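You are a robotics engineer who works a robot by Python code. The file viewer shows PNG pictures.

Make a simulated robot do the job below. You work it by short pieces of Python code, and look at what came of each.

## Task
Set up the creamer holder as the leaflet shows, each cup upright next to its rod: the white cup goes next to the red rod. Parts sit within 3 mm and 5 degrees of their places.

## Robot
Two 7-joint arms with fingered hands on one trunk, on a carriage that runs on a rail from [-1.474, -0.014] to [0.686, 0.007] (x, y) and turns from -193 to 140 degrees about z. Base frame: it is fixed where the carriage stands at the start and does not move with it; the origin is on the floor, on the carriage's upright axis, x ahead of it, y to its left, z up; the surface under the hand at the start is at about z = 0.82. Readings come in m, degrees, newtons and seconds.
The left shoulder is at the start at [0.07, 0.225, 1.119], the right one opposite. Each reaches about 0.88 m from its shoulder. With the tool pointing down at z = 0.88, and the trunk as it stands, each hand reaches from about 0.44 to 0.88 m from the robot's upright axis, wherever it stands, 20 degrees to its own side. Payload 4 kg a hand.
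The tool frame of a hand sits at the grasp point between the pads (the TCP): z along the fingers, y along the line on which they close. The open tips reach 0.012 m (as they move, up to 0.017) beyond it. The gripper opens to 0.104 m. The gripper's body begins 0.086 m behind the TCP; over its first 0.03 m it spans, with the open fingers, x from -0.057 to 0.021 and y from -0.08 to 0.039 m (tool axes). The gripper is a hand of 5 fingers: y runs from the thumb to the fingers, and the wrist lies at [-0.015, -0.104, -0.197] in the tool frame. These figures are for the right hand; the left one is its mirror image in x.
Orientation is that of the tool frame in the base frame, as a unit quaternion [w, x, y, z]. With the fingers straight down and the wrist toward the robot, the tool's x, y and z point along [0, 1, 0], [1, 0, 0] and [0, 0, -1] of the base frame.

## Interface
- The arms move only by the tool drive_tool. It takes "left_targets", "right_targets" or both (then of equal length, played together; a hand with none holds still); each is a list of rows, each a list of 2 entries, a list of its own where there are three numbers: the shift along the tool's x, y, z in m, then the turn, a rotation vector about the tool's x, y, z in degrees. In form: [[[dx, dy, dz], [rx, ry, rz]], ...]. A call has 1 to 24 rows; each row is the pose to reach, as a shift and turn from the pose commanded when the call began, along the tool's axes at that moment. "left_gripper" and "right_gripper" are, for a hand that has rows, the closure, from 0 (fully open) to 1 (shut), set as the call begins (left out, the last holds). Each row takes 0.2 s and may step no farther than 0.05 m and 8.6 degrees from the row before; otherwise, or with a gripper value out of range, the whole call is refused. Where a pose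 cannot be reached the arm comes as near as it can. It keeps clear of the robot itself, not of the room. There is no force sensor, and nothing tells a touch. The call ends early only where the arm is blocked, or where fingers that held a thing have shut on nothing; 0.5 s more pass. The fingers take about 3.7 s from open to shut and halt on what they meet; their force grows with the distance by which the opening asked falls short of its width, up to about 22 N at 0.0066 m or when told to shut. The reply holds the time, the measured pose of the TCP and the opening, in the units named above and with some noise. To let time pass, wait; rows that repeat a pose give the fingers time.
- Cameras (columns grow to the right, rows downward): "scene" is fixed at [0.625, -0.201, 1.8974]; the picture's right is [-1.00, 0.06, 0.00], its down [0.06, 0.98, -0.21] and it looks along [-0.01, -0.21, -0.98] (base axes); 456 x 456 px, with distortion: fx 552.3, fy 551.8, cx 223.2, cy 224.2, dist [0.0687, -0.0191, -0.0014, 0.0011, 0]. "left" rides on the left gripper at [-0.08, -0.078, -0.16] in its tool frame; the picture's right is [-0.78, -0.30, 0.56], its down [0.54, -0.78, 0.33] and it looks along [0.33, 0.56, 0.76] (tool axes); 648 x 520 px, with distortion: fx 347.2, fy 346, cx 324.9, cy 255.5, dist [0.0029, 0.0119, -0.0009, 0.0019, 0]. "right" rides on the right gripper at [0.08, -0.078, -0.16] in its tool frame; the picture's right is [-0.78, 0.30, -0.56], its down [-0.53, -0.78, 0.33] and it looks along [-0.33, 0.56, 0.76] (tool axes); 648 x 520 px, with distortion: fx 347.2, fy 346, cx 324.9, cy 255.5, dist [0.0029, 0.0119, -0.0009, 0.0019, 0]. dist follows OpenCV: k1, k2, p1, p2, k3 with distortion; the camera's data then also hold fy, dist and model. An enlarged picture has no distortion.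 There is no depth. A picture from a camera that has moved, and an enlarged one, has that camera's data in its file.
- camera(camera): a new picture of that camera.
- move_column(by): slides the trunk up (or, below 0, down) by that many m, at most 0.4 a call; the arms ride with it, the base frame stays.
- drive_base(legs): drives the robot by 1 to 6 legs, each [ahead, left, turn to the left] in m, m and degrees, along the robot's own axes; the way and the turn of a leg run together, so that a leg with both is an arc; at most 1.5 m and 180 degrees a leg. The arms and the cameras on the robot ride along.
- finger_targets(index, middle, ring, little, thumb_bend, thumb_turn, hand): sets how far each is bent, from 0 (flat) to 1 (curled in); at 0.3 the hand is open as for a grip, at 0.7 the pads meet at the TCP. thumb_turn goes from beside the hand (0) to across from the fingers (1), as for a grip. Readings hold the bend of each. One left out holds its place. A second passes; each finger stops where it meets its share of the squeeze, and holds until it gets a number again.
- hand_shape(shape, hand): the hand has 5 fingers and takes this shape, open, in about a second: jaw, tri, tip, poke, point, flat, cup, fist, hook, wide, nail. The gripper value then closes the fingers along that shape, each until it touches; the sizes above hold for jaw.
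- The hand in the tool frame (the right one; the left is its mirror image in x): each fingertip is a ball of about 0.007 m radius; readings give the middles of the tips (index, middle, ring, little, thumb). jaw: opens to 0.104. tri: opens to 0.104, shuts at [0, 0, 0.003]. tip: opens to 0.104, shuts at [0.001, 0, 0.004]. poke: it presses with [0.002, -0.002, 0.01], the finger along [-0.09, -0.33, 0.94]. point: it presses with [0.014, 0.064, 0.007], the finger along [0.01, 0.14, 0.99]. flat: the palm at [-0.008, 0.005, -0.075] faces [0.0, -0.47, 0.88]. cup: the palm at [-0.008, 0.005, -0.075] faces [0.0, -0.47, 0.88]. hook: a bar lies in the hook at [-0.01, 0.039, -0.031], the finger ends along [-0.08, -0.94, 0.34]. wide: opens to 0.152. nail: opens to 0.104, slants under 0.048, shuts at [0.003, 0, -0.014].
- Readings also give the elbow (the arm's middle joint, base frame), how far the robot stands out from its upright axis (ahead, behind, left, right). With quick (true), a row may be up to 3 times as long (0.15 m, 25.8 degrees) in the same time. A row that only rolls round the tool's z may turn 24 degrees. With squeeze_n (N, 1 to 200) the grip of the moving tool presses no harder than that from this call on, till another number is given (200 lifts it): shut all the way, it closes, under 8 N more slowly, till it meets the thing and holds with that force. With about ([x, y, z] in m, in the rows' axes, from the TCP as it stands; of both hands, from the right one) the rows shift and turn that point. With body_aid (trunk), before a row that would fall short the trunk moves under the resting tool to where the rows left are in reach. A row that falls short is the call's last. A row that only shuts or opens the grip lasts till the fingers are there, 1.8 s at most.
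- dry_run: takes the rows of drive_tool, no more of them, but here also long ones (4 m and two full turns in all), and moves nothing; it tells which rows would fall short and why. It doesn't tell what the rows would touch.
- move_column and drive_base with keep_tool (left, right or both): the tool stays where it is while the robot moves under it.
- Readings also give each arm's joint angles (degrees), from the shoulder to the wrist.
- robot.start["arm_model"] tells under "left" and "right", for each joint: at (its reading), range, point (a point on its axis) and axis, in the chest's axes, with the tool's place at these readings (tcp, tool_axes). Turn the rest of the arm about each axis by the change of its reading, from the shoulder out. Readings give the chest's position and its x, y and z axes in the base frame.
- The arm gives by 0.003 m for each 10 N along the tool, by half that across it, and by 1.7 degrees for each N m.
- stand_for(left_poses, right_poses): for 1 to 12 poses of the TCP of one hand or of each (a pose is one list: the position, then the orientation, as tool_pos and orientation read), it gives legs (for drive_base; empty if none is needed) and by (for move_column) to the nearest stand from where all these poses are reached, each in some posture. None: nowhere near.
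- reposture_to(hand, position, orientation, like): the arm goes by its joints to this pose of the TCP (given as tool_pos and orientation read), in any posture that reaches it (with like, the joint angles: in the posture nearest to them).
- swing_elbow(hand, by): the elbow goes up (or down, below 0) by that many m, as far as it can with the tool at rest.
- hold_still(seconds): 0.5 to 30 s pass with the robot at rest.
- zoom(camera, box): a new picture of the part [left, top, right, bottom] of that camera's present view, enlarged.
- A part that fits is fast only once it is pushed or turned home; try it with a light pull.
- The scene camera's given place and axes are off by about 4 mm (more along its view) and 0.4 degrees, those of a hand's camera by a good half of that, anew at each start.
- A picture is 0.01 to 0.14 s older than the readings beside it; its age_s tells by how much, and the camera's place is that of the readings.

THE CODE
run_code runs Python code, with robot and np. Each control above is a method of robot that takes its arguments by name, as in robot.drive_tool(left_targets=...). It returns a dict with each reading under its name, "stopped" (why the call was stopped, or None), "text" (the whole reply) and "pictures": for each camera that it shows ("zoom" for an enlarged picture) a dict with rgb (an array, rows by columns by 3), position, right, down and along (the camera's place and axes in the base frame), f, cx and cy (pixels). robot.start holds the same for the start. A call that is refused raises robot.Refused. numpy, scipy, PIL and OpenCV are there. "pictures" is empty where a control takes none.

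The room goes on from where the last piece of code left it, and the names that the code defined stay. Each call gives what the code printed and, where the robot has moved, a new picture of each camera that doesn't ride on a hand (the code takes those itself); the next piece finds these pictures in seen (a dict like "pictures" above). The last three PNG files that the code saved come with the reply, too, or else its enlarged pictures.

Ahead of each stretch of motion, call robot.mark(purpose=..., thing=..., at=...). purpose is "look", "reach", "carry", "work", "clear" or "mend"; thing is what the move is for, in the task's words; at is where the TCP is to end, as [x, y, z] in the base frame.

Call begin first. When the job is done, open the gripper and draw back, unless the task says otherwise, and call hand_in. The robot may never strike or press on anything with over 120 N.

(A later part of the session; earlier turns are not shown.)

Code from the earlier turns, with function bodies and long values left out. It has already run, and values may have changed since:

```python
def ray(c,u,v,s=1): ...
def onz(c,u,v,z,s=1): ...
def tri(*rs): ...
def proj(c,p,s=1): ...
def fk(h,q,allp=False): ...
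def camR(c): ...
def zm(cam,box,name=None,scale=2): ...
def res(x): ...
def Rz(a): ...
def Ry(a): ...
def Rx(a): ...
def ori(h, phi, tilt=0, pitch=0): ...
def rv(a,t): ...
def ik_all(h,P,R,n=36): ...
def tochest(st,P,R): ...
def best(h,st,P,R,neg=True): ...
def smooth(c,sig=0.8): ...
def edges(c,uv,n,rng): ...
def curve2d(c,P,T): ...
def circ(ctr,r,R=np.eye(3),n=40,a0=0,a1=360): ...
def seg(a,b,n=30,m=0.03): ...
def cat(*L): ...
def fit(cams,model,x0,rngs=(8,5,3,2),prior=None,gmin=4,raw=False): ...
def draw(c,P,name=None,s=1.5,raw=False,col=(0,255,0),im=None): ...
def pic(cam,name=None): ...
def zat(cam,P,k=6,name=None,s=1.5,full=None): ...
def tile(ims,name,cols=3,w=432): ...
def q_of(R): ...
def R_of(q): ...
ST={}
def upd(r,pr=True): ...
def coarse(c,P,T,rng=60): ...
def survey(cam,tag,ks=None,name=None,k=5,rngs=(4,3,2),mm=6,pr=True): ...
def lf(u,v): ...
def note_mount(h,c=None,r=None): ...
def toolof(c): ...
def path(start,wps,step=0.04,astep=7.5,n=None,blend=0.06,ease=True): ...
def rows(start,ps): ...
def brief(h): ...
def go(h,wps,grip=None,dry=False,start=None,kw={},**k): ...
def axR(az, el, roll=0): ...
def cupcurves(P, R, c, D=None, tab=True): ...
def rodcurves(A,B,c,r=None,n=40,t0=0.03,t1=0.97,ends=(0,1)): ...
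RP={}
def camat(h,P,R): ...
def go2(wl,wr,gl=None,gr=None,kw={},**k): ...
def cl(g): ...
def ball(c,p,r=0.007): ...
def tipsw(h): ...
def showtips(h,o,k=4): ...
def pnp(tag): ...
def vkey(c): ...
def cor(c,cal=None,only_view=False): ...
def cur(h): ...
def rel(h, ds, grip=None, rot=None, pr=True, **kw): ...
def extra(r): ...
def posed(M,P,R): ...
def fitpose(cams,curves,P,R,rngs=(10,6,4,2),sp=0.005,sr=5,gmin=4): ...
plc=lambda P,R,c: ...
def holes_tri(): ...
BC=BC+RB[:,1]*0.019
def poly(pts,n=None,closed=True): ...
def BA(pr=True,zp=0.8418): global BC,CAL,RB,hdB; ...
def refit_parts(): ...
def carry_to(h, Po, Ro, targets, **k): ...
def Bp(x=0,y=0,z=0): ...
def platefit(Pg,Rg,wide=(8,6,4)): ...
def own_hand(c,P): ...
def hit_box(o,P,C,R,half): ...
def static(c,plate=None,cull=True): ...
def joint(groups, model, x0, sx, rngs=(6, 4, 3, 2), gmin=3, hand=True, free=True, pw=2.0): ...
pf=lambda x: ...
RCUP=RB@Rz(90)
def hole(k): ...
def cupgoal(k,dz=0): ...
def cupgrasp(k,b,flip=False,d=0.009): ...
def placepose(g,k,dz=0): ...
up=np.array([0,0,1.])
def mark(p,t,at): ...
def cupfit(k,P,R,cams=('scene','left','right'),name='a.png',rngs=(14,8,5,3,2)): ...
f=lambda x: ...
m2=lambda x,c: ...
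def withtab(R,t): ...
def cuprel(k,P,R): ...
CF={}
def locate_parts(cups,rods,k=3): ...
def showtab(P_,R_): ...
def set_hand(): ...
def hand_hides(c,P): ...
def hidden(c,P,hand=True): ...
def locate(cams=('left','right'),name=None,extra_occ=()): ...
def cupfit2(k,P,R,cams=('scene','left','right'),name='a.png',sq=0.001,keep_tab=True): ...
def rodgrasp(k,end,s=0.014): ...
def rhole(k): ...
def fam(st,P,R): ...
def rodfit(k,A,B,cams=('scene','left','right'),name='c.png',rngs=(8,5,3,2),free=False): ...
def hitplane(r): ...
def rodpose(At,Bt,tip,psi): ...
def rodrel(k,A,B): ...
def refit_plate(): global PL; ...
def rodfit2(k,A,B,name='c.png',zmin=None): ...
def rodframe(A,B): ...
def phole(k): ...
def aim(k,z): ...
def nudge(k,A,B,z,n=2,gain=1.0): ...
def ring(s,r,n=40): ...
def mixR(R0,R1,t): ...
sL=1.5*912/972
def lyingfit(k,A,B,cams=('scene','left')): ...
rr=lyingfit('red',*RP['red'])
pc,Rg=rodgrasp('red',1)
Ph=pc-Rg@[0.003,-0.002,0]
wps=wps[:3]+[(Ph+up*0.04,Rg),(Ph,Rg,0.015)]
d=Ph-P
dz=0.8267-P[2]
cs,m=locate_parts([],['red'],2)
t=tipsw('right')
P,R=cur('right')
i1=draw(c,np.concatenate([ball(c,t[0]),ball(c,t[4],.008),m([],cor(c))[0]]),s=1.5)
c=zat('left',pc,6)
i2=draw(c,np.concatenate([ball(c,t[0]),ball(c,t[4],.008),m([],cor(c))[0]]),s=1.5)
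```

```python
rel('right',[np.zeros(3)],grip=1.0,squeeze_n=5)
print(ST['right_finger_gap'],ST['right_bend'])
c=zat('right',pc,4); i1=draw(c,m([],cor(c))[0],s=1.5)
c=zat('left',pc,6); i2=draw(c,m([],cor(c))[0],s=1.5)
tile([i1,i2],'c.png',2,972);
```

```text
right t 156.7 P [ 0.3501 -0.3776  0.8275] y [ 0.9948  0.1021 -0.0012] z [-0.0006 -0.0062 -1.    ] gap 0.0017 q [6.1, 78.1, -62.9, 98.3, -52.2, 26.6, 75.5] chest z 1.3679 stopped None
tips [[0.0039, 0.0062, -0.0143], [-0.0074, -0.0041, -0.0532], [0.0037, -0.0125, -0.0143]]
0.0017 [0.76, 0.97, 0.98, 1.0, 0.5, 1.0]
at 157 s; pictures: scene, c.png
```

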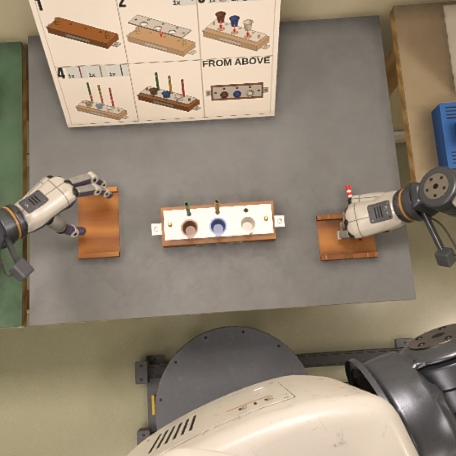

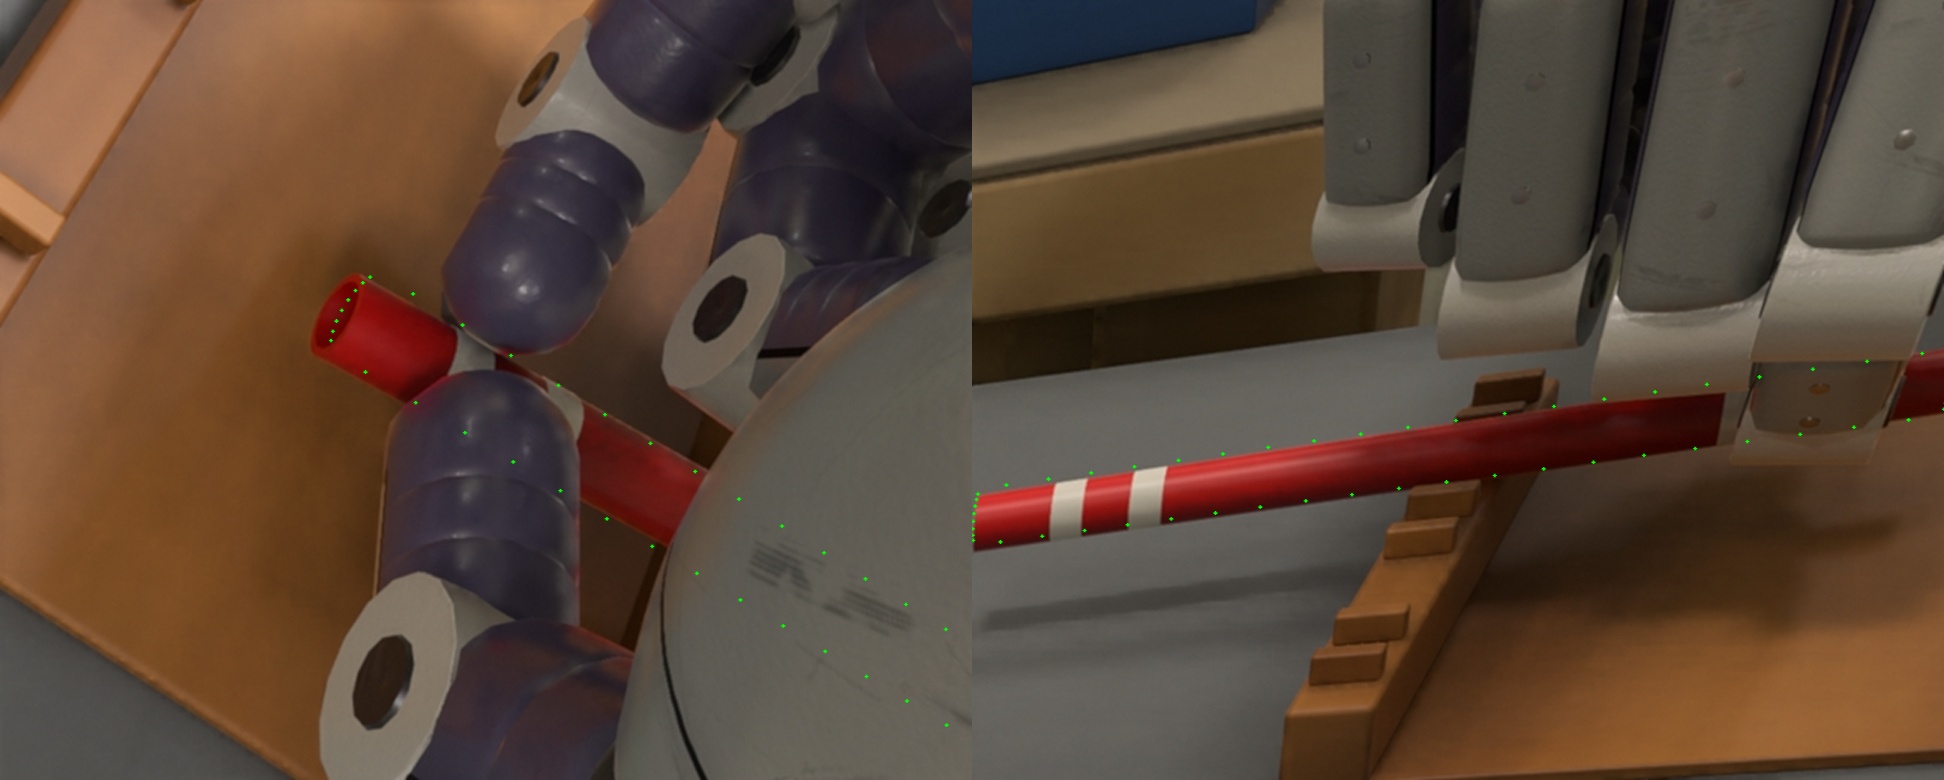

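```python
At1,Bt1=np.array([0.017,-0.0035,-0.008]),np.array([-0.095,-0.002,-0.010])
Pg,_=rodpose(At1,Bt1,aim('red',-0.015),40)
mark('carry','red rod',Pg)
rel('right',[up*z for z in (0.004,0.012,0.020,0.030)])
locate(('left',)); P,R=cur('right')
cS=zat('scene',P+R@[-0.07,0,0],6); cR=zat('right',P+R@[0.0,0,-0.008],4); cL=zat('left',P+R@[-0.05,0.0,0],5)
E=np.array([P+R@At1,P+R@Bt1])
tile([draw(cS,E,s=2),draw(cR,E,s=1.5),draw(cL,E,s=1.5)],'c.png',3,648);
```

```text
right t 158.0 P [ 0.3495 -0.3782  0.8595] y [ 0.995   0.0998 -0.0021] z [-0.0015 -0.0061 -1.    ] gap 0.0013 q [6.6, 82.8, -62.6, 103.6, -52.2, 26.3, 78.1] chest z 1.3679 stopped None
tips [[0.0039, 0.0062, -0.0143], [-0.0082, -0.003, -0.057], [0.0037, -0.0125, -0.0143]]
left [ 0.58  0.54 -0.08] [-0.11  0.01  0.  ]; med 0.35 n 269
left [1.01 0.81 0.53] [-0.11 -0.   -0.09]; med 0.14 n 393
at 158 s; pictures: scene, c.png
```

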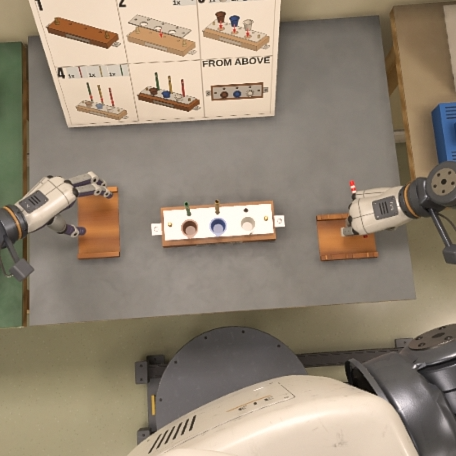

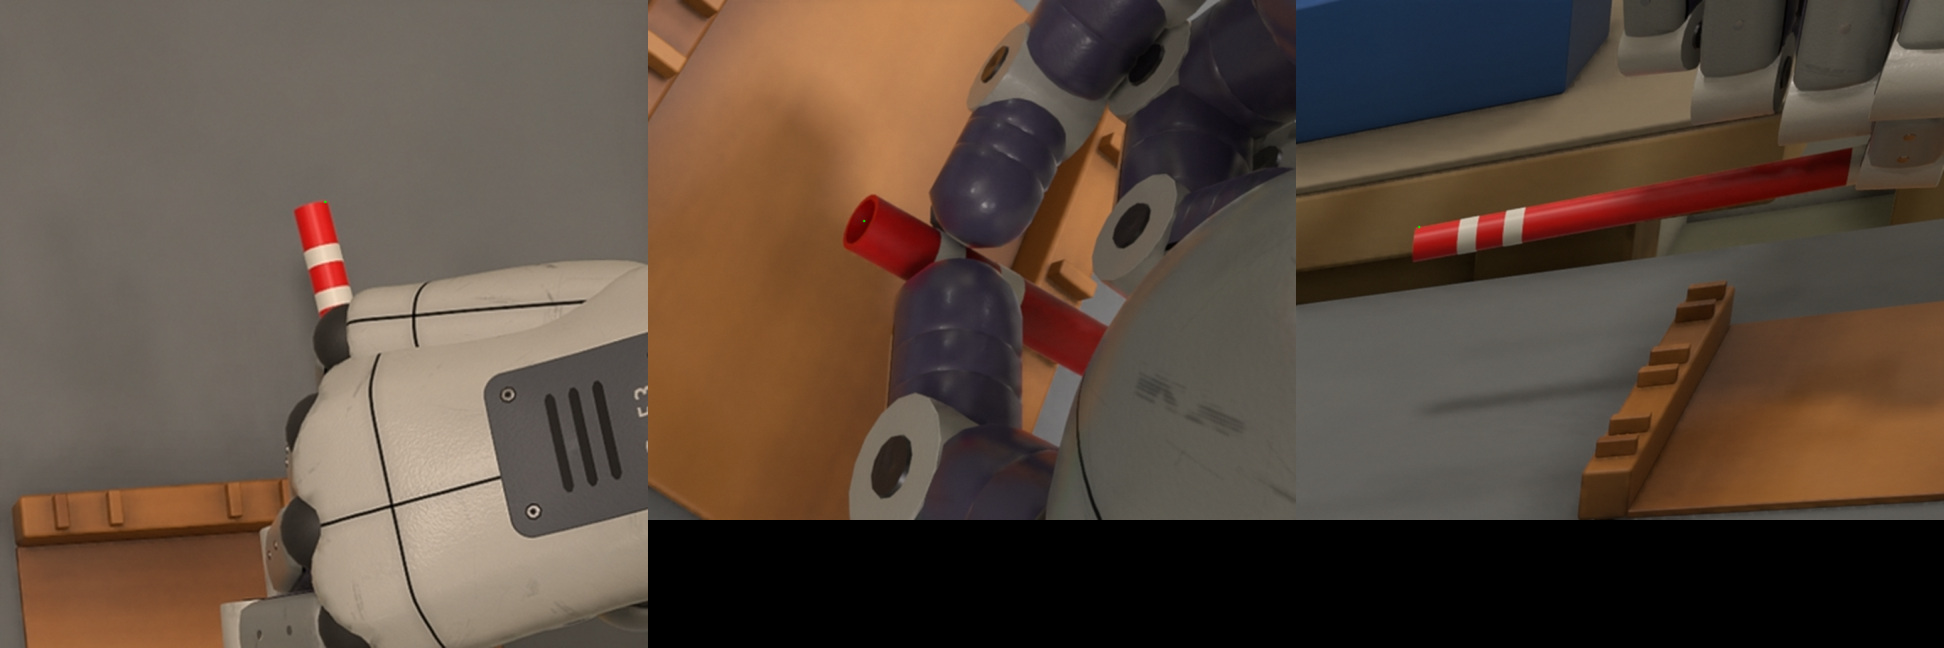

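```python
At,Bt=At1,np.array([-0.095,-0.0025,-0.009])
Ph,Rh=rodpose(At,Bt,aim('red',0.033),40); print(Ph)
wps=[(np.array([0.375,-0.39,0.925]),mixR(R,Rh,0.2)),(np.array([0.505,-0.43,0.99]),mixR(R,Rh,0.8)),(Ph+up*0.012+[0,-0.002,0],Rh),(Ph,Rh,0.012)]
go('right',wps+[(Ph-up*0.05,Rh)],dry=True)
for p,r in path((P,R),wps,astep=6)[::2]: print(p, 'tip',p+r@Bt,'wrist',p+r@[-0.015,-0.104,-0.197])
```

```text
[ 0.5731 -0.4275  0.9699]
18 every row is in reach
right fingertips at the last pose, as now bent (base frame): [[0.567, -0.44, 0.923], [0.528, -0.462, 0.911], [0.521, -0.464, 0.894], [0.517, -0.467, 0.883], [0.554, -0.428, 0.923]]
[ 0.3531 -0.3798  0.8686] tip [ 0.3579 -0.475   0.8742] wrist [ 0.2475 -0.41    1.063 ]
[ 0.3673 -0.3864  0.9051] tip [ 0.3642 -0.4813  0.8947] wrist [ 0.2453 -0.4387  1.0847]
[ 0.3861 -0.3934  0.9302] tip [ 0.3764 -0.4845  0.9035] wrist [ 0.2473 -0.4634  1.0904]
[ 0.4101 -0.4008  0.9426] tip [ 0.3953 -0.485   0.9001] wrist [ 0.2547 -0.4836  1.0798]
[ 0.4343 -0.4082  0.9546] tip [ 0.4161 -0.4826  0.8976] wrist [ 0.2629 -0.4982  1.066 ]
[ 0.4584 -0.4157  0.9667] tip [ 0.4388 -0.4776  0.8968] wrist [ 0.2727 -0.507   1.0504]
[ 0.4826 -0.4231  0.9788] tip [ 0.4634 -0.4706  0.8982] wrist [ 0.2845 -0.5099  1.0342]
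[ 0.5095 -0.429   0.9876] tip [ 0.4927 -0.4606  0.8991] wrist [ 0.3016 -0.5055  1.0152]
[ 0.5457 -0.4297  0.9852] tip [ 0.5332 -0.4446  0.8917] wrist [ 0.3309 -0.4907  0.9866]
[ 0.5731 -0.4285  0.9756] tip [ 0.5648 -0.4312  0.8806] wrist [ 0.3554 -0.4753  0.9598]
at 158 s; pictures: scene
```

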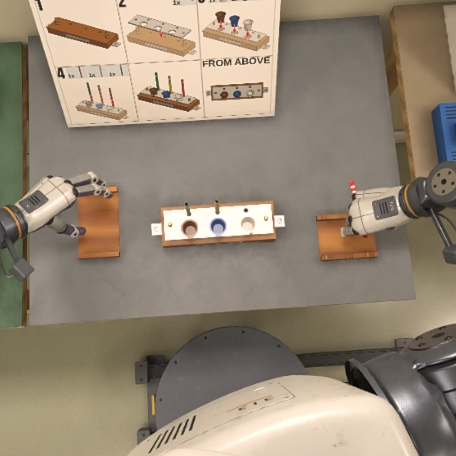

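```python
go('right',wps,astep=6)
P,R=cur('right'); A,B=P+R@At,P+R@Bt
locate(('left',))
cS=zat('scene',(A+B)/2,6); cL=zat('left',(A+B)/2,2.5)
tile([draw(cS,np.array([A,B]),s=2),draw(cL,np.array([A,B]),s=1.5)],'c.png',2,912);
```

```text
right t 162.4 P [ 0.5723 -0.4275  0.9697] y [ 0.6422 -0.7666 -0.0043] z [0.7665 0.642  0.0145] gap 0.0013 q [15.1, 52.9, -57.6, 78.7, -6.2, 57.6, 133.5] chest z 1.3679 stopped None
left [0.62 0.51 0.07] [-0.12  0.03  0.02]; med 0.31 n 273
left [1.02 0.79 0.56] [-0.12  0.   -0.08]; med 0.15 n 397
at 162 s; pictures: scene, c.png
```

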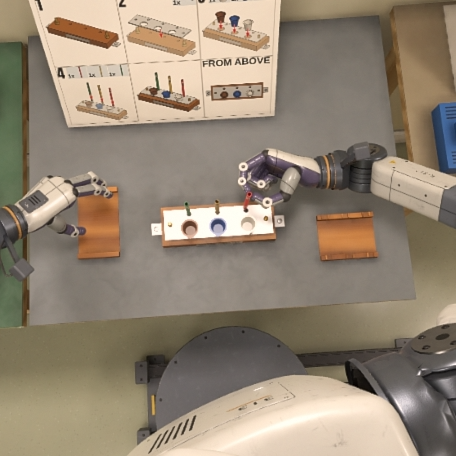

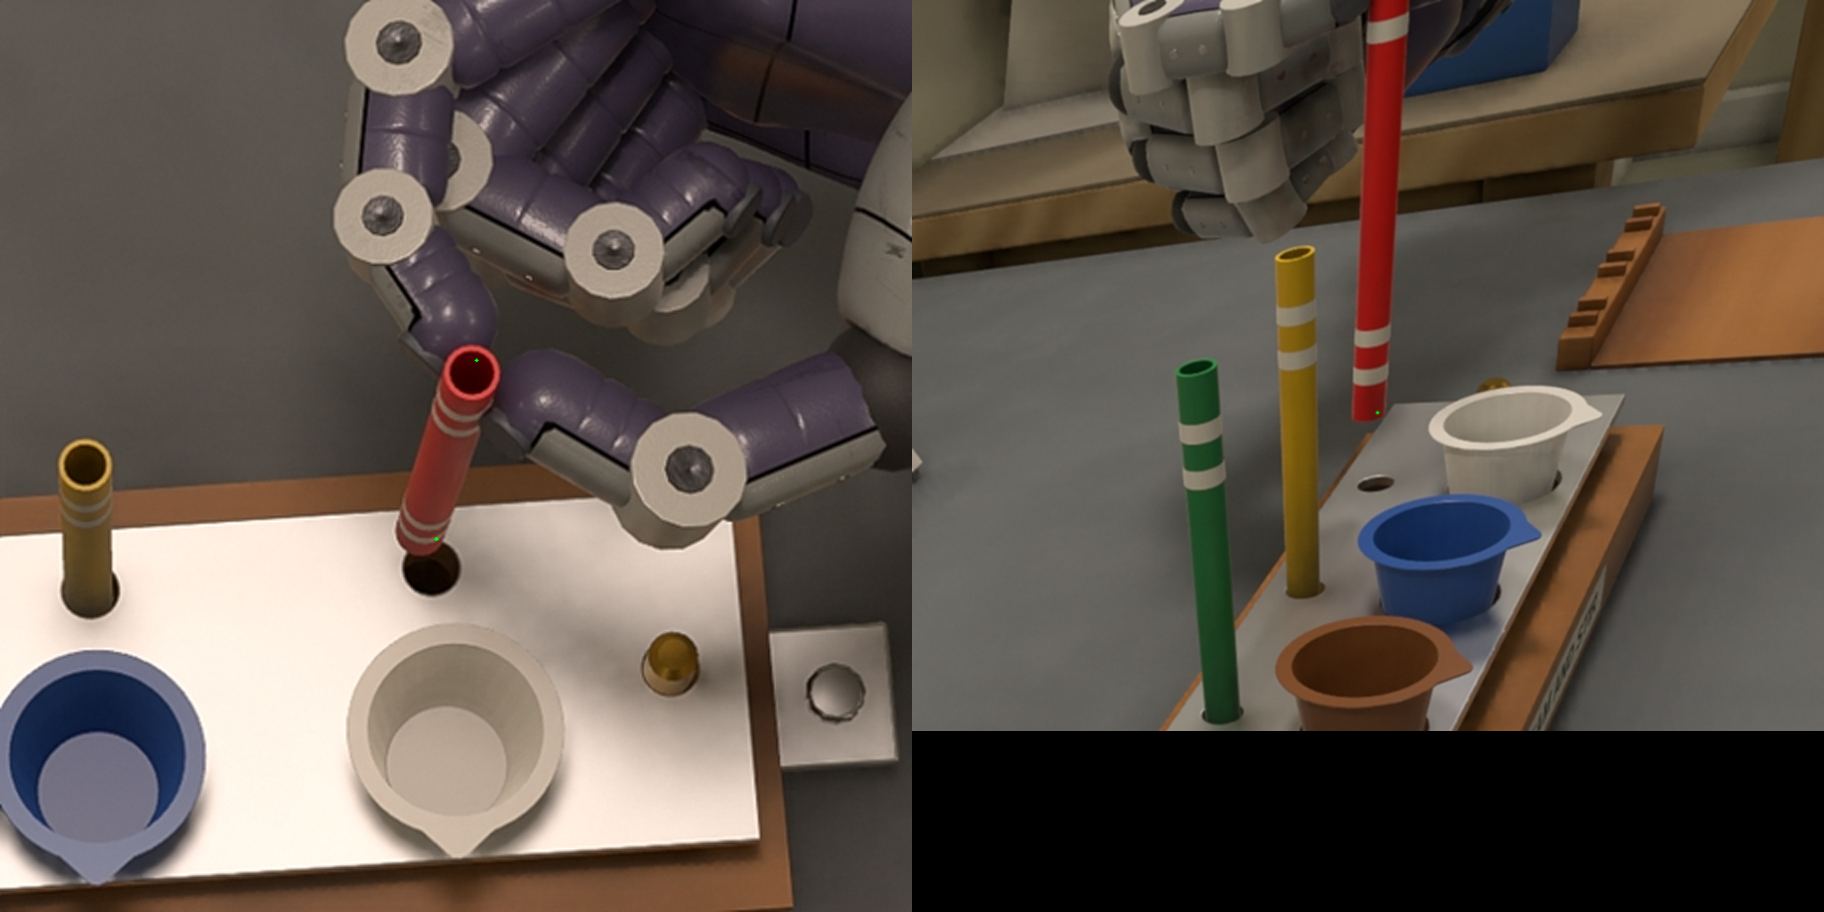

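```python
B=tri(ray(cor(cS),420,531,2),ray(cor(cL),1369-912,415,sL))[0]; A=onz(cor(cS),472,373,B[2]+0.112,2)
A,B=rodfit2('red',A,B,name='b.png')
if np.linalg.norm(B-aim('red',0.033))<0.006:
    go('right',carry_to('right',B,rodframe(A,B),[(aim('red',0.026),np.eye(3),0.006),(aim('red',0.0145),np.eye(3),0.005)]),astep=3,ease=False)
    locate(('left',)); A,B=rodfit2('red',aim('red',0.1265),aim('red',0.0145)); print((aim('red',0)-rhole('red'))*1000,(phole('red')-rhole('red'))*1000)
```

```text
med 0.29 n 208
med 0.34 n 215
tip [ 2.0306 -1.4987 33.3021] top [ -0.2775   1.583  145.2359] tilt 1.9700560407150496
right t 163.5 P [ 0.5723 -0.4294  0.9506] y [ 0.6431 -0.7643 -0.0471] z [0.7655 0.6433 0.0128] gap 0.0013 q [16.2, 50.9, -59.2, 74.8, -7.3, 58.5, 134.9] chest z 1.3679 stopped None
left [0.68 0.53 0.03] [-0.13  0.03  0.  ]; med 0.31 n 271
left [1.06 0.81 0.5 ] [-0.12  0.01 -0.08]; med 0.15 n 387
med 0.25 n 240
med 0.32 n 247
tip [-0.3699  0.0957 13.774 ] top [  0.83    -0.2452 125.767 ] tilt 0.6381304793863906
[-0.1674 -0.0846  0.    ] [-0.4184 -0.2115 11.9337]
at 164 s; pictures: scene, b.png, c.png
```

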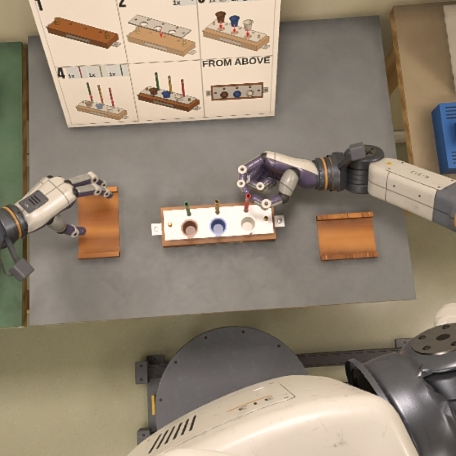

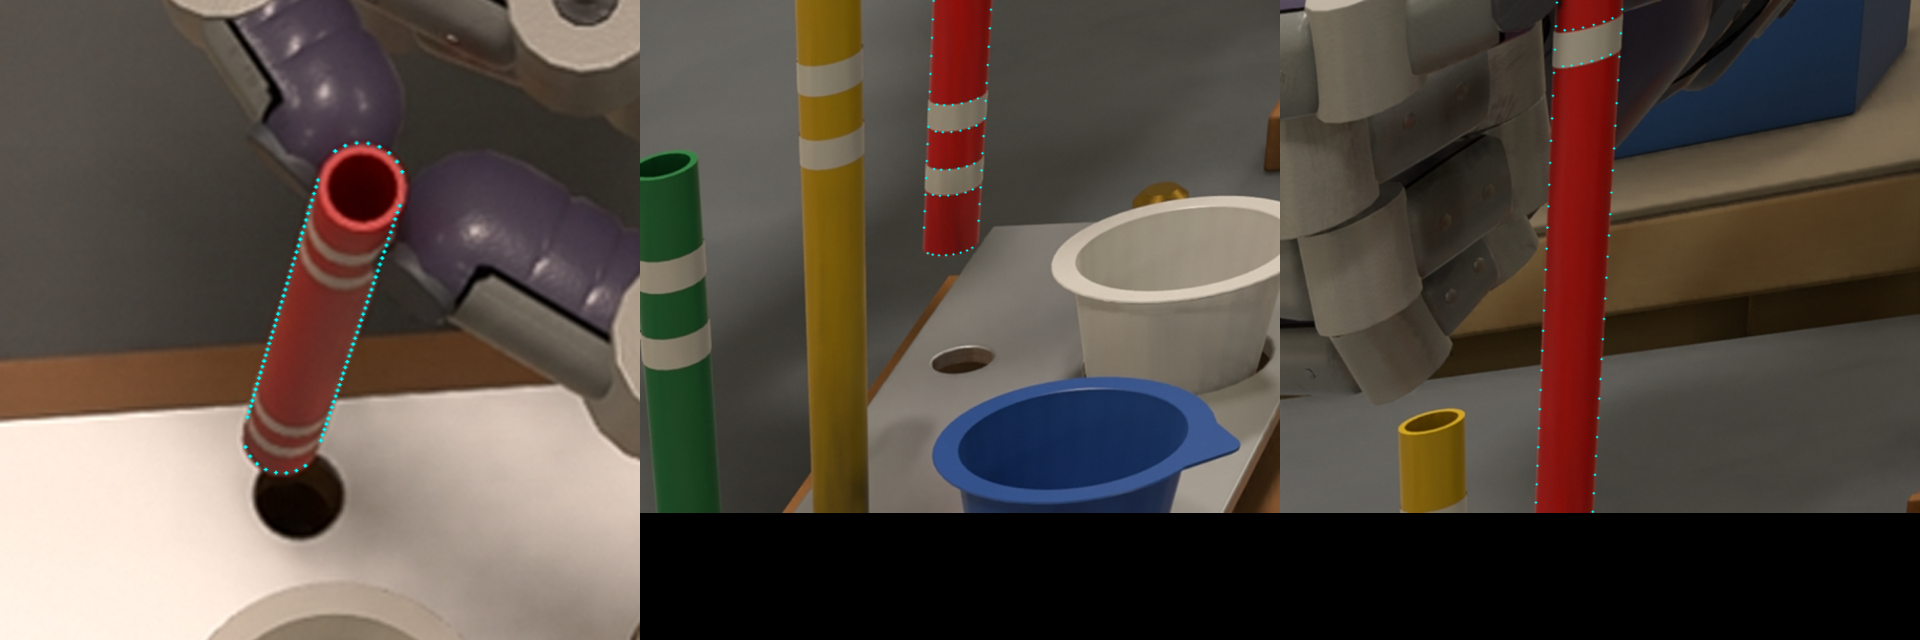

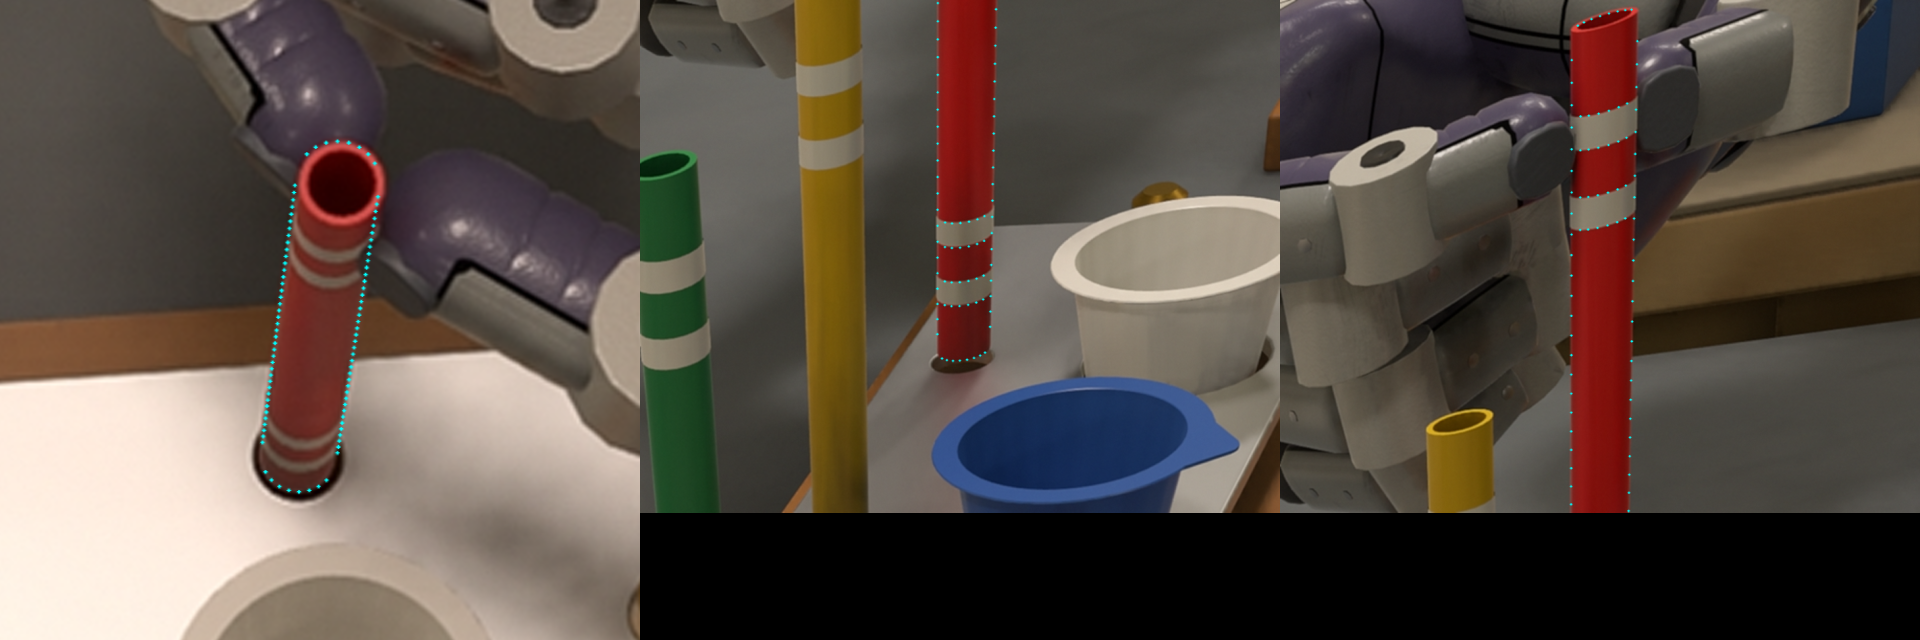

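```python
d=np.array([0.0001,-0.0001,0])
rel('right',[d-up*z for z in (0.0015,0.004,0.010,0.0135,0.0155,0.0175)],pr=False); print(ST['stopped'],ST['right_finger_gap'],ST['right_tool_pos'])
dd=d-up*0.0175; locate(('left',)); A,B=rodfit2('red',A+dd,B+dd); P,R=cur('right'); print('in hand',R.T@(A-P),R.T@(B-P),'wrist',P+R@[-0.015,-0.104,-0.197])
```

```text
None 0.0013 [0.5736, -0.4287, 0.9338]
left [0.67 0.5  0.11] [-0.14  0.03  0.02]; med 0.3 n 271
left [1.   0.81 0.53] [-0.13  0.01 -0.08]; med 0.14 n 392
med 0.22 n 192
med 0.23 n 203
tip [-0.3244 -0.5212 -3.7092] top [  1.6498  -1.0047 108.2723] tilt 1.0398465469114173
in hand [ 0.0172 -0.004  -0.0066] [-0.0947 -0.0004 -0.0092] wrist [ 0.3559 -0.4759  0.9203]
at 165 s; pictures: scene, c.png
```

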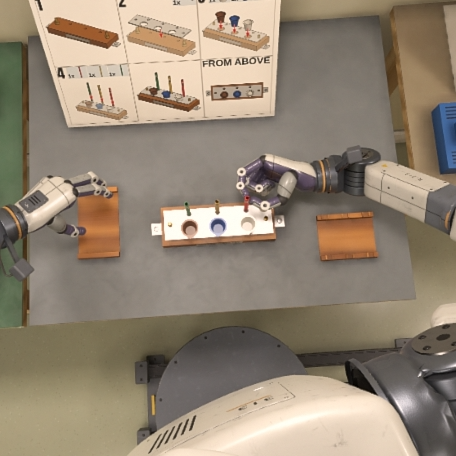

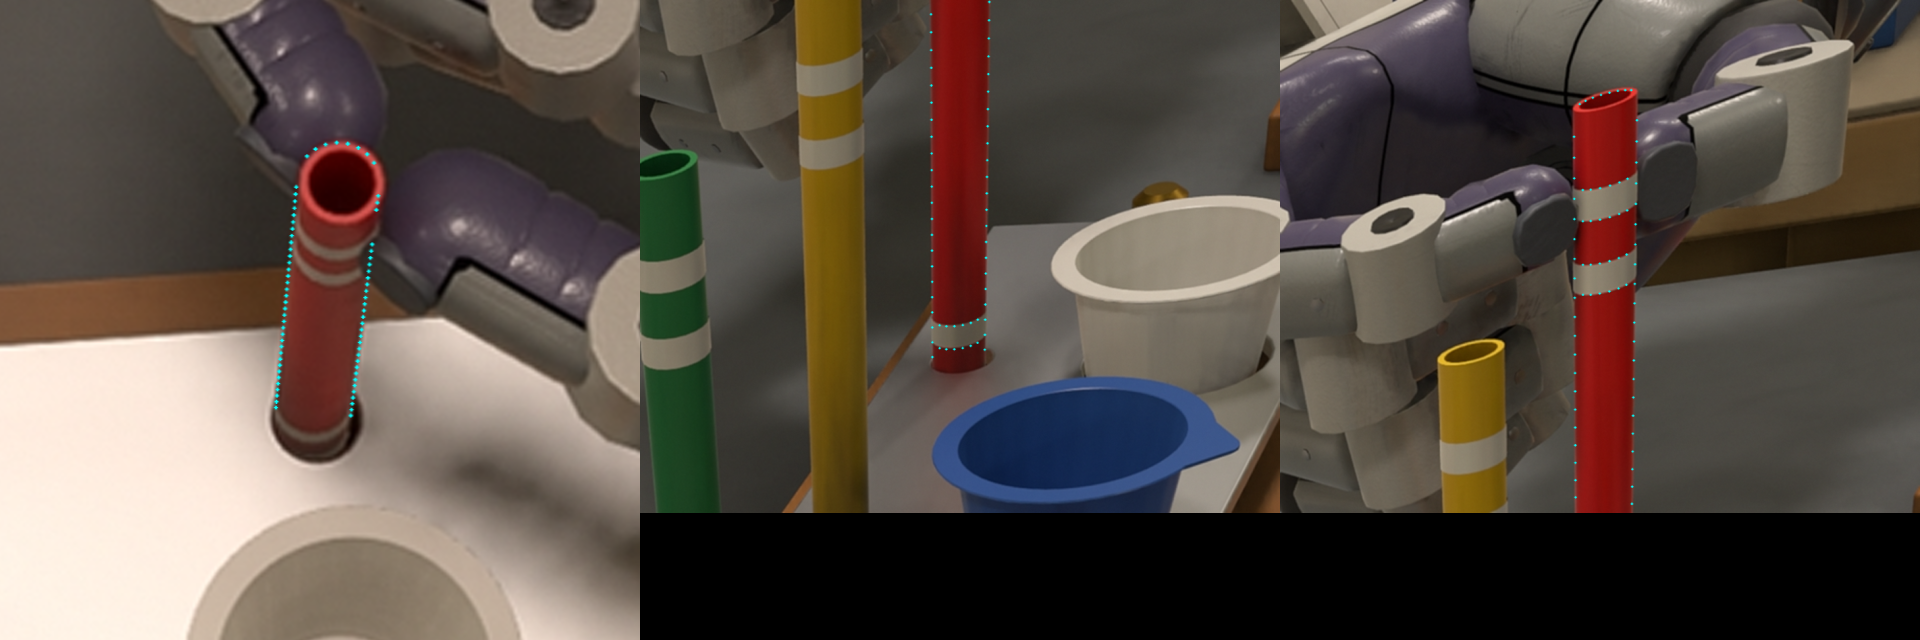

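```python
d=np.array([-0.0008,0.0006,0])
rel('right',[d*f-up*z for f,z in ((0.6,0.004),(1,0.008),(1,0.0115))],pr=False); print(ST['stopped'],ST['right_finger_gap'],ST['right_tool_pos'])
dd=d-up*0.0115; locate(('left',)); A,B=rodfit2('red',A+dd,B-up*0.0115)
P,R=cur('right'); back=-R[:,2].copy(); back[2]=0; back/=np.linalg.norm(back)
if A[2]-BC[2]<0.099:
    mark('clear','red rod',[0.47,-0.45,1.0])
    rel('right',[np.zeros(3)],grip=cl(0.021))
    locate(('left',)); A,B=rodfit2('red',A,B); RA,RB_=A.copy(),B.copy()
```

```text
None 0.0013 [0.5725, -0.4292, 0.9219]
left [0.65 0.49 0.09] [-0.13  0.03  0.02]; med 0.32 n 269
left [1.03 0.8  0.52] [-0.12  0.   -0.08]; med 0.16 n 387
med 0.26 n 164
med 0.24 n 188
tip [ -0.4851   0.2176 -15.6967] top [-0.0626 -0.3105 96.3013] tilt 0.34598887696979136
right t 167.5 P [ 0.5721 -0.428   0.9216] y [ 0.6436 -0.7639 -0.0469] z [0.7651 0.6437 0.0146] gap 0.0214 q [16.5, 46.8, -60.0, 67.2, -8.0, 62.2, 133.1] chest z 1.3679 stopped None
tips [[0.0037, 0.018, -0.0143], [-0.0092, -0.0038, -0.0474], [0.0031, -0.0181, -0.015]]
left [0.63 0.52 0.05] [-0.13  0.03  0.02]; med 0.32 n 271
left [1.01 0.82 0.51] [-0.12  0.   -0.08]; med 0.16 n 387
med 0.24 n 164
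med 0.29 n 192
tip [  0.025   -0.3195 -16.3817] top [ 0.0972 -0.5771 95.618 ] tilt 0.13688667852235112
at 167 s; pictures: scene, c.png
```

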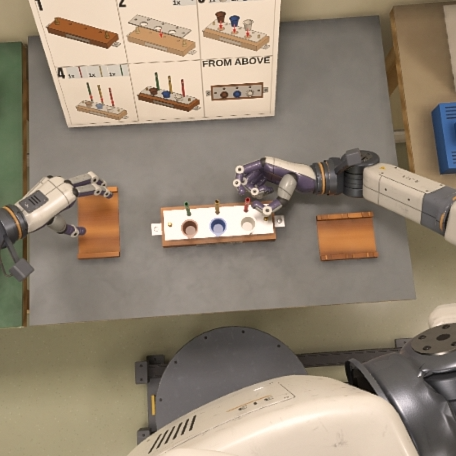

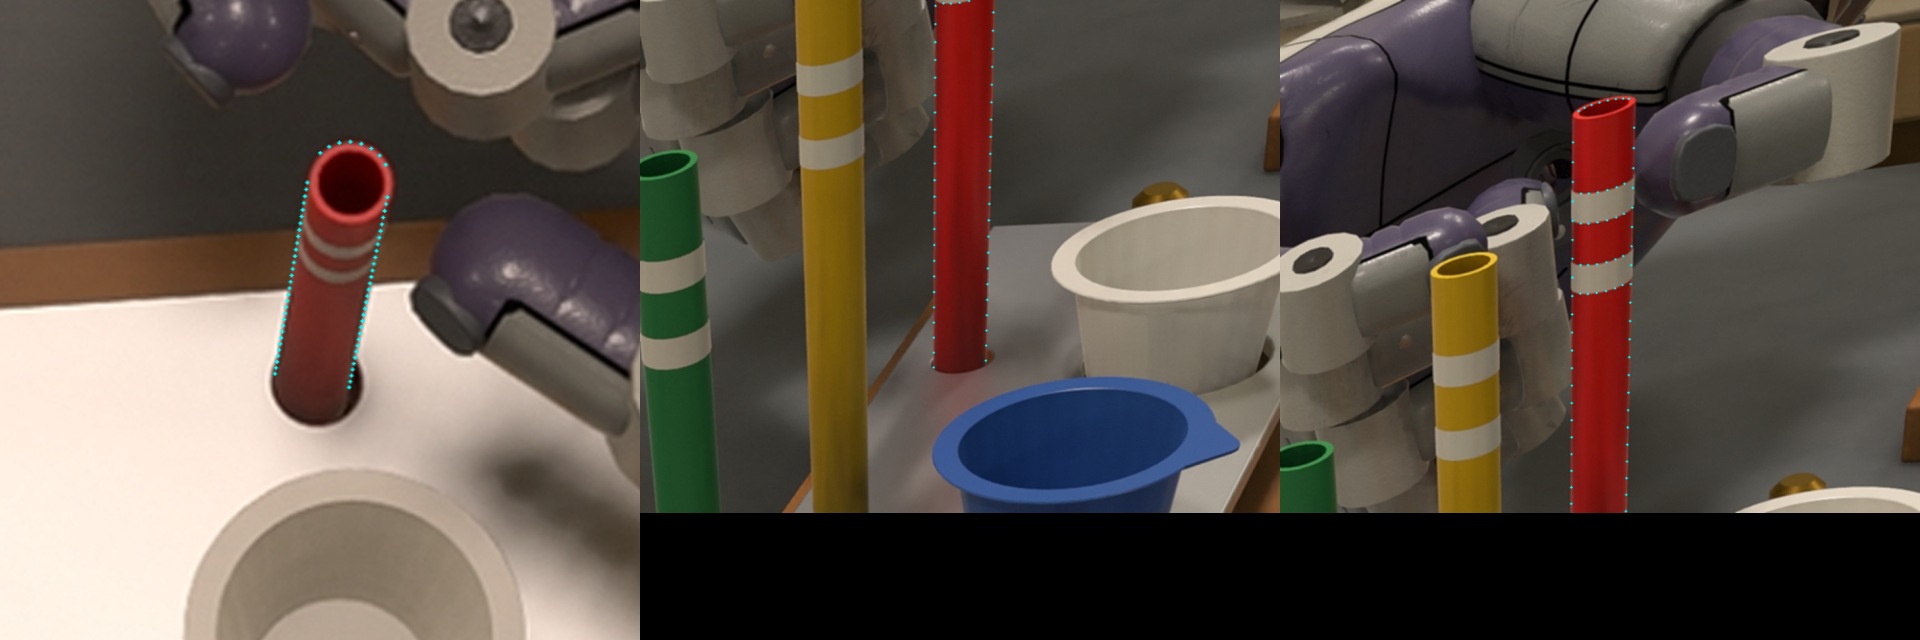

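```python
print(CF.keys())
refit_plate()
for k,nm in zip(CF.keys(),('a.png','b.png','c.png')):
    r=cupfit(k,cupgoal(k),RCUP,cams=('scene','left'),name=nm,rngs=(5,3,2)); cuprel(k,*r)
```

```text
dict_keys(['blue', 'brown', 'white'])
left [1.16 0.81 0.57] [-0.11 -0.02 -0.05]; med 0.16 n 691
plate [-0.4843 -0.1474 11.6975] [ 0.0006 -0.0937 -0.4691]
blue mouth [ 0.6199 -0.399   0.8719] axis [ 0.0027 -0.0008  1.    ] tab [0.0593 0.9982 0.0006] 0.31 0.87
mouth [ 0.7956 -0.2681 -0.1269] bottom [ 0.714  -0.2432 -0.1268] rot [ 0.0403  0.1569 -3.9828]
brown mouth [ 0.6737 -0.3984  0.8721] axis [ 0.0016 -0.0027  1.    ] tab [-0.0126  0.9999  0.0027] 0.32 0.86
mouth [-0.4485 -0.2157  0.0522] bottom [-0.4954 -0.1345  0.0523] rot [0.1532 0.0903 0.1436]
white mouth [ 0.5635 -0.4001  0.8719] axis [ 0.0028 -0.0051  1.    ] tab [0.0395 0.9992 0.0049] 0.23 0.85
mouth [-0.6791 -0.798  -0.1371] bottom [-0.7615 -0.6446 -0.1366] rot [ 0.2855  0.1664 -2.8457]
at 167 s; pictures: a.png, b.png, c.png
```

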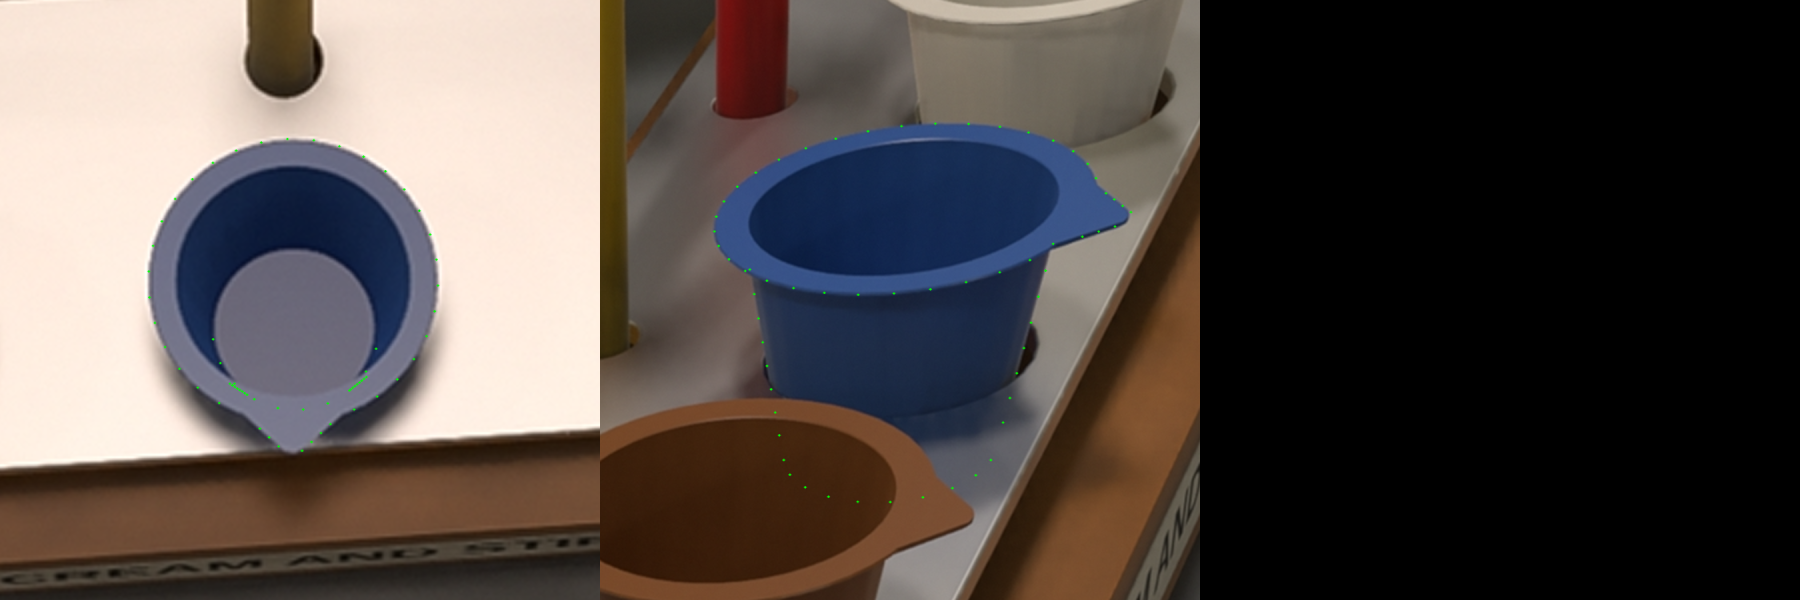

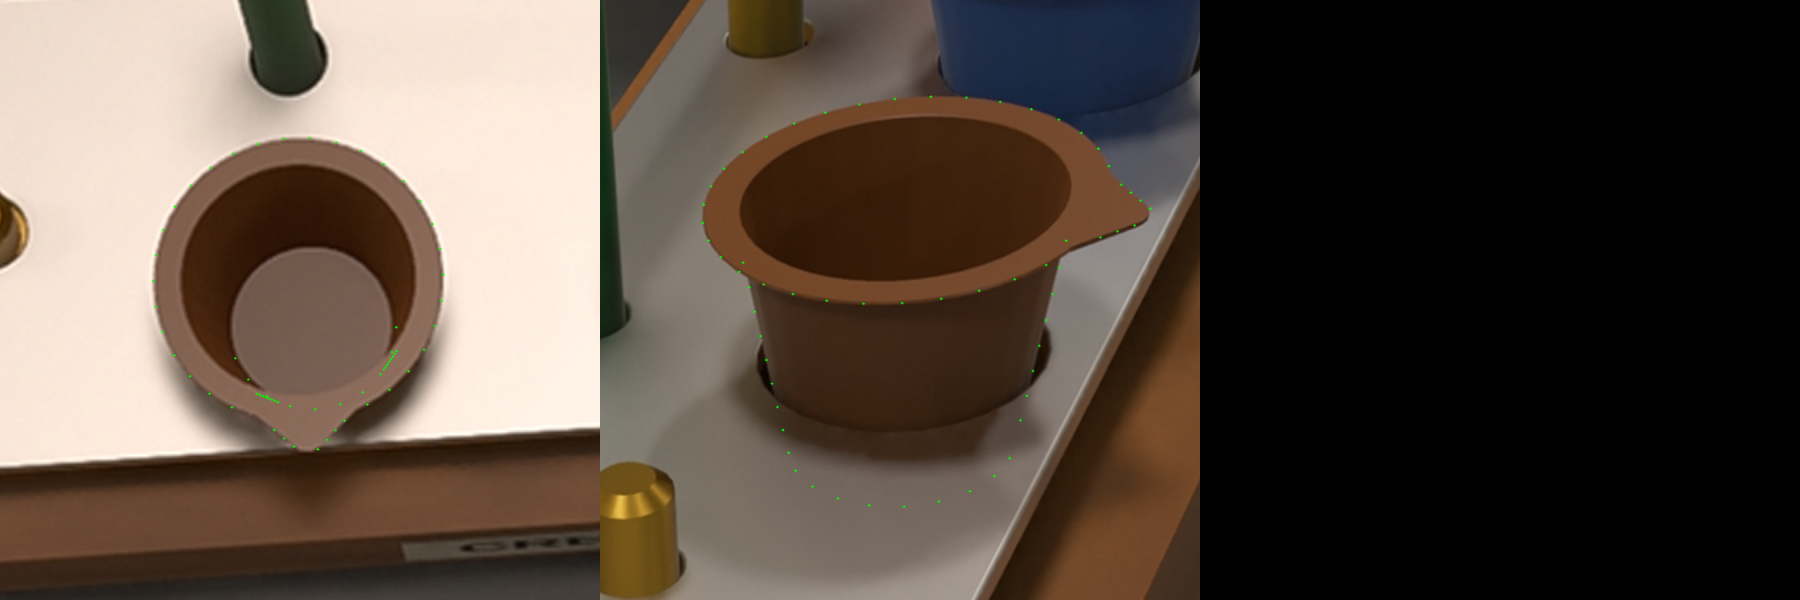

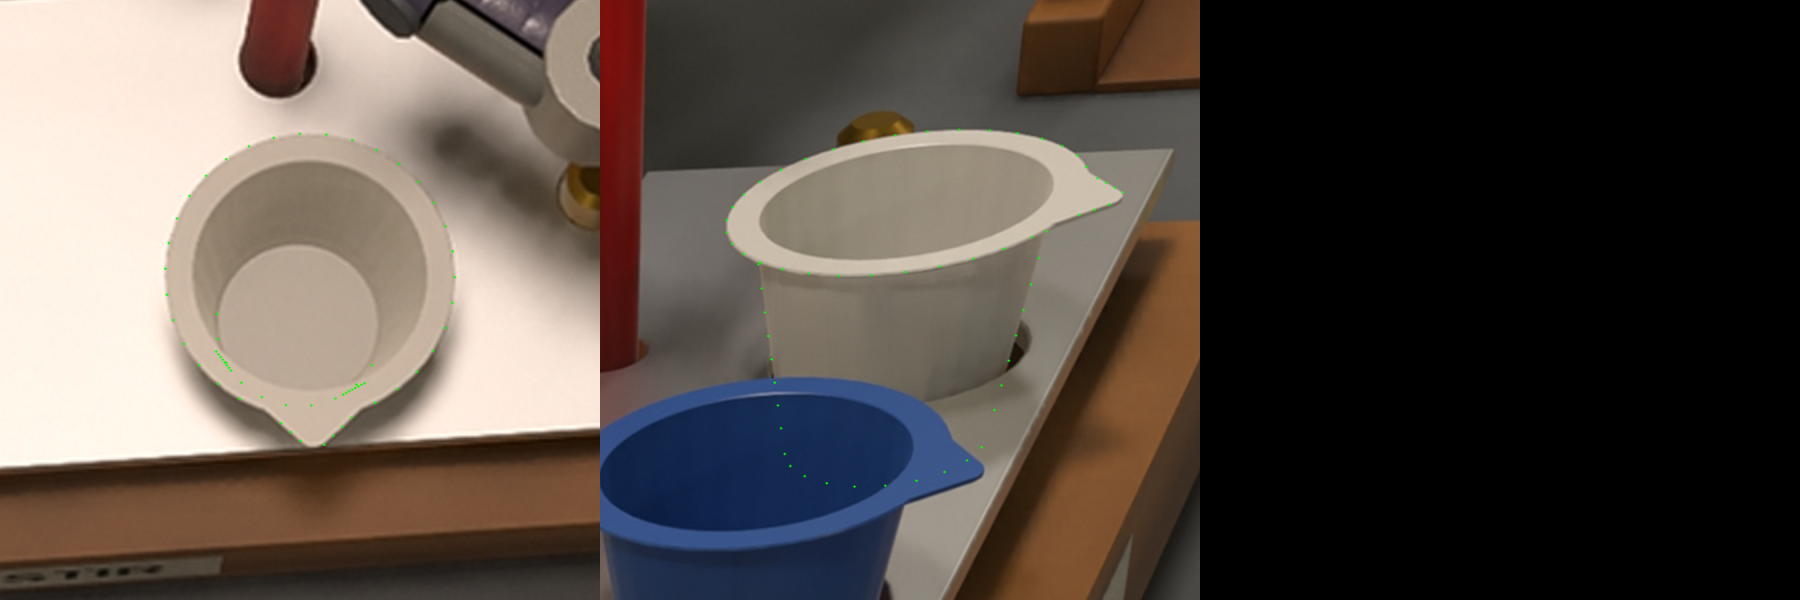

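```python
P,R=cur('right')
wps=[(P+back*0.028+up*0.015,R,0.014),(np.array([0.47,-0.45,1.0]),mixR(R,Rg,0.2),0.03)]
go('right',wps,dry=True)
go('right',wps,grip=0.0)
print(ST['left_finger_gap'],ST['left_tool_pos'],ST['right_finger_gap'])
locate(('left',))
for k in ('grn','yel','red'): rodfit2(k,aim(k,0.096),aim(k,-0.016))
refit_plate()
for k in CF.keys(): cuprel(k,*cupfit(k,cupgoal(k),RCUP,cams=('scene','left'),name='c.png',rngs=(5,3,2)))
zat('scene',BC,3.2,'a.png',2); pic('left','b.png')
from PIL import Image
z=robot.zoom(camera='scene',box=[55,0,285,230])['pictures']['zoom']; Image.fromarray(z['rgb']).resize((1140,1140),Image.LANCZOS).save('c.png')
```

```text
7 every row is in reach
right fingertips at the last pose, as now bent (base frame): [[0.475, -0.471, 1.008], [0.435, -0.484, 1.005], [0.426, -0.492, 0.991], [0.42, -0.5, 0.983], [0.447, -0.448, 1.006]]
right t 169.3 P [ 0.4695 -0.4496  0.9999] y [ 0.7591 -0.6445  0.091 ] z [ 0.6408  0.7154 -0.2787] gap 0.0922 q [20.6, 66.4, -57.9, 79.0, -14.6, 67.4, 129.8] chest z 1.3679 stopped None
0.0721 [0.8476, -0.4348, 0.9003] 0.0922
left [0.64 0.45 0.04] [-0.12  0.02  0.01]; med 0.36 n 272
left [1.11 0.67 0.62] [-0.14 -0.   -0.04]; left [0.83 0.79 0.45] [-0.14  0.01 -0.08]; med 0.14 n 389
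med 0.25 n 164
med 0.17 n 185
tip [ -0.304    0.0753 -16.3222] top [-0.5405 -0.2126 95.6772] tilt 0.19059661182930918
med 0.21 n 164
med 0.21 n 187
tip [ -0.0149  -0.4043 -16.3886] top [-0.3091 -0.7867 95.6103] tilt 0.24678880578289397
med 0.28 n 164
med 0.16 n 190
tip [  0.149   -0.2483 -16.5007] top [-0.1113 -0.6036 95.4985] tilt 0.22532819884805408
left [1.11 0.77 0.54] [-0.12 -0.01 -0.06]; med 0.16 n 711
plate [-0.439  -0.1394 11.722 ] [ 0.009  -0.1256 -0.4747]
blue mouth [ 0.6199 -0.399   0.8719] axis [ 0.0026 -0.002   1.    ] tab [0.0596 0.9982 0.0018] 0.26 0.87
mouth [ 0.7496 -0.267  -0.1509] bottom [ 0.6707 -0.2056 -0.1507] rot [ 0.1096  0.1549 -3.9962]
brown mouth [ 0.6737 -0.3984  0.8721] axis [ 0.0014 -0.0022  1.    ] tab [-0.013   0.9999  0.0022] 0.31 0.85
mouth [-0.495  -0.2146  0.0473] bottom [-0.5357 -0.1483  0.0474] rot [0.1252 0.0784 0.1657]
white mouth [ 0.5635 -0.4001  0.872 ] axis [ 0.0021 -0.0041  1.    ] tab [0.0385 0.9992 0.004 ] 0.2 0.85
mouth [-0.7021 -0.7829 -0.1079] bottom [-0.7652 -0.6577 -0.1076] rot [ 0.2333  0.1278 -2.7887]
at 178 s; pictures: scene, a.png, b.png, c.png
```

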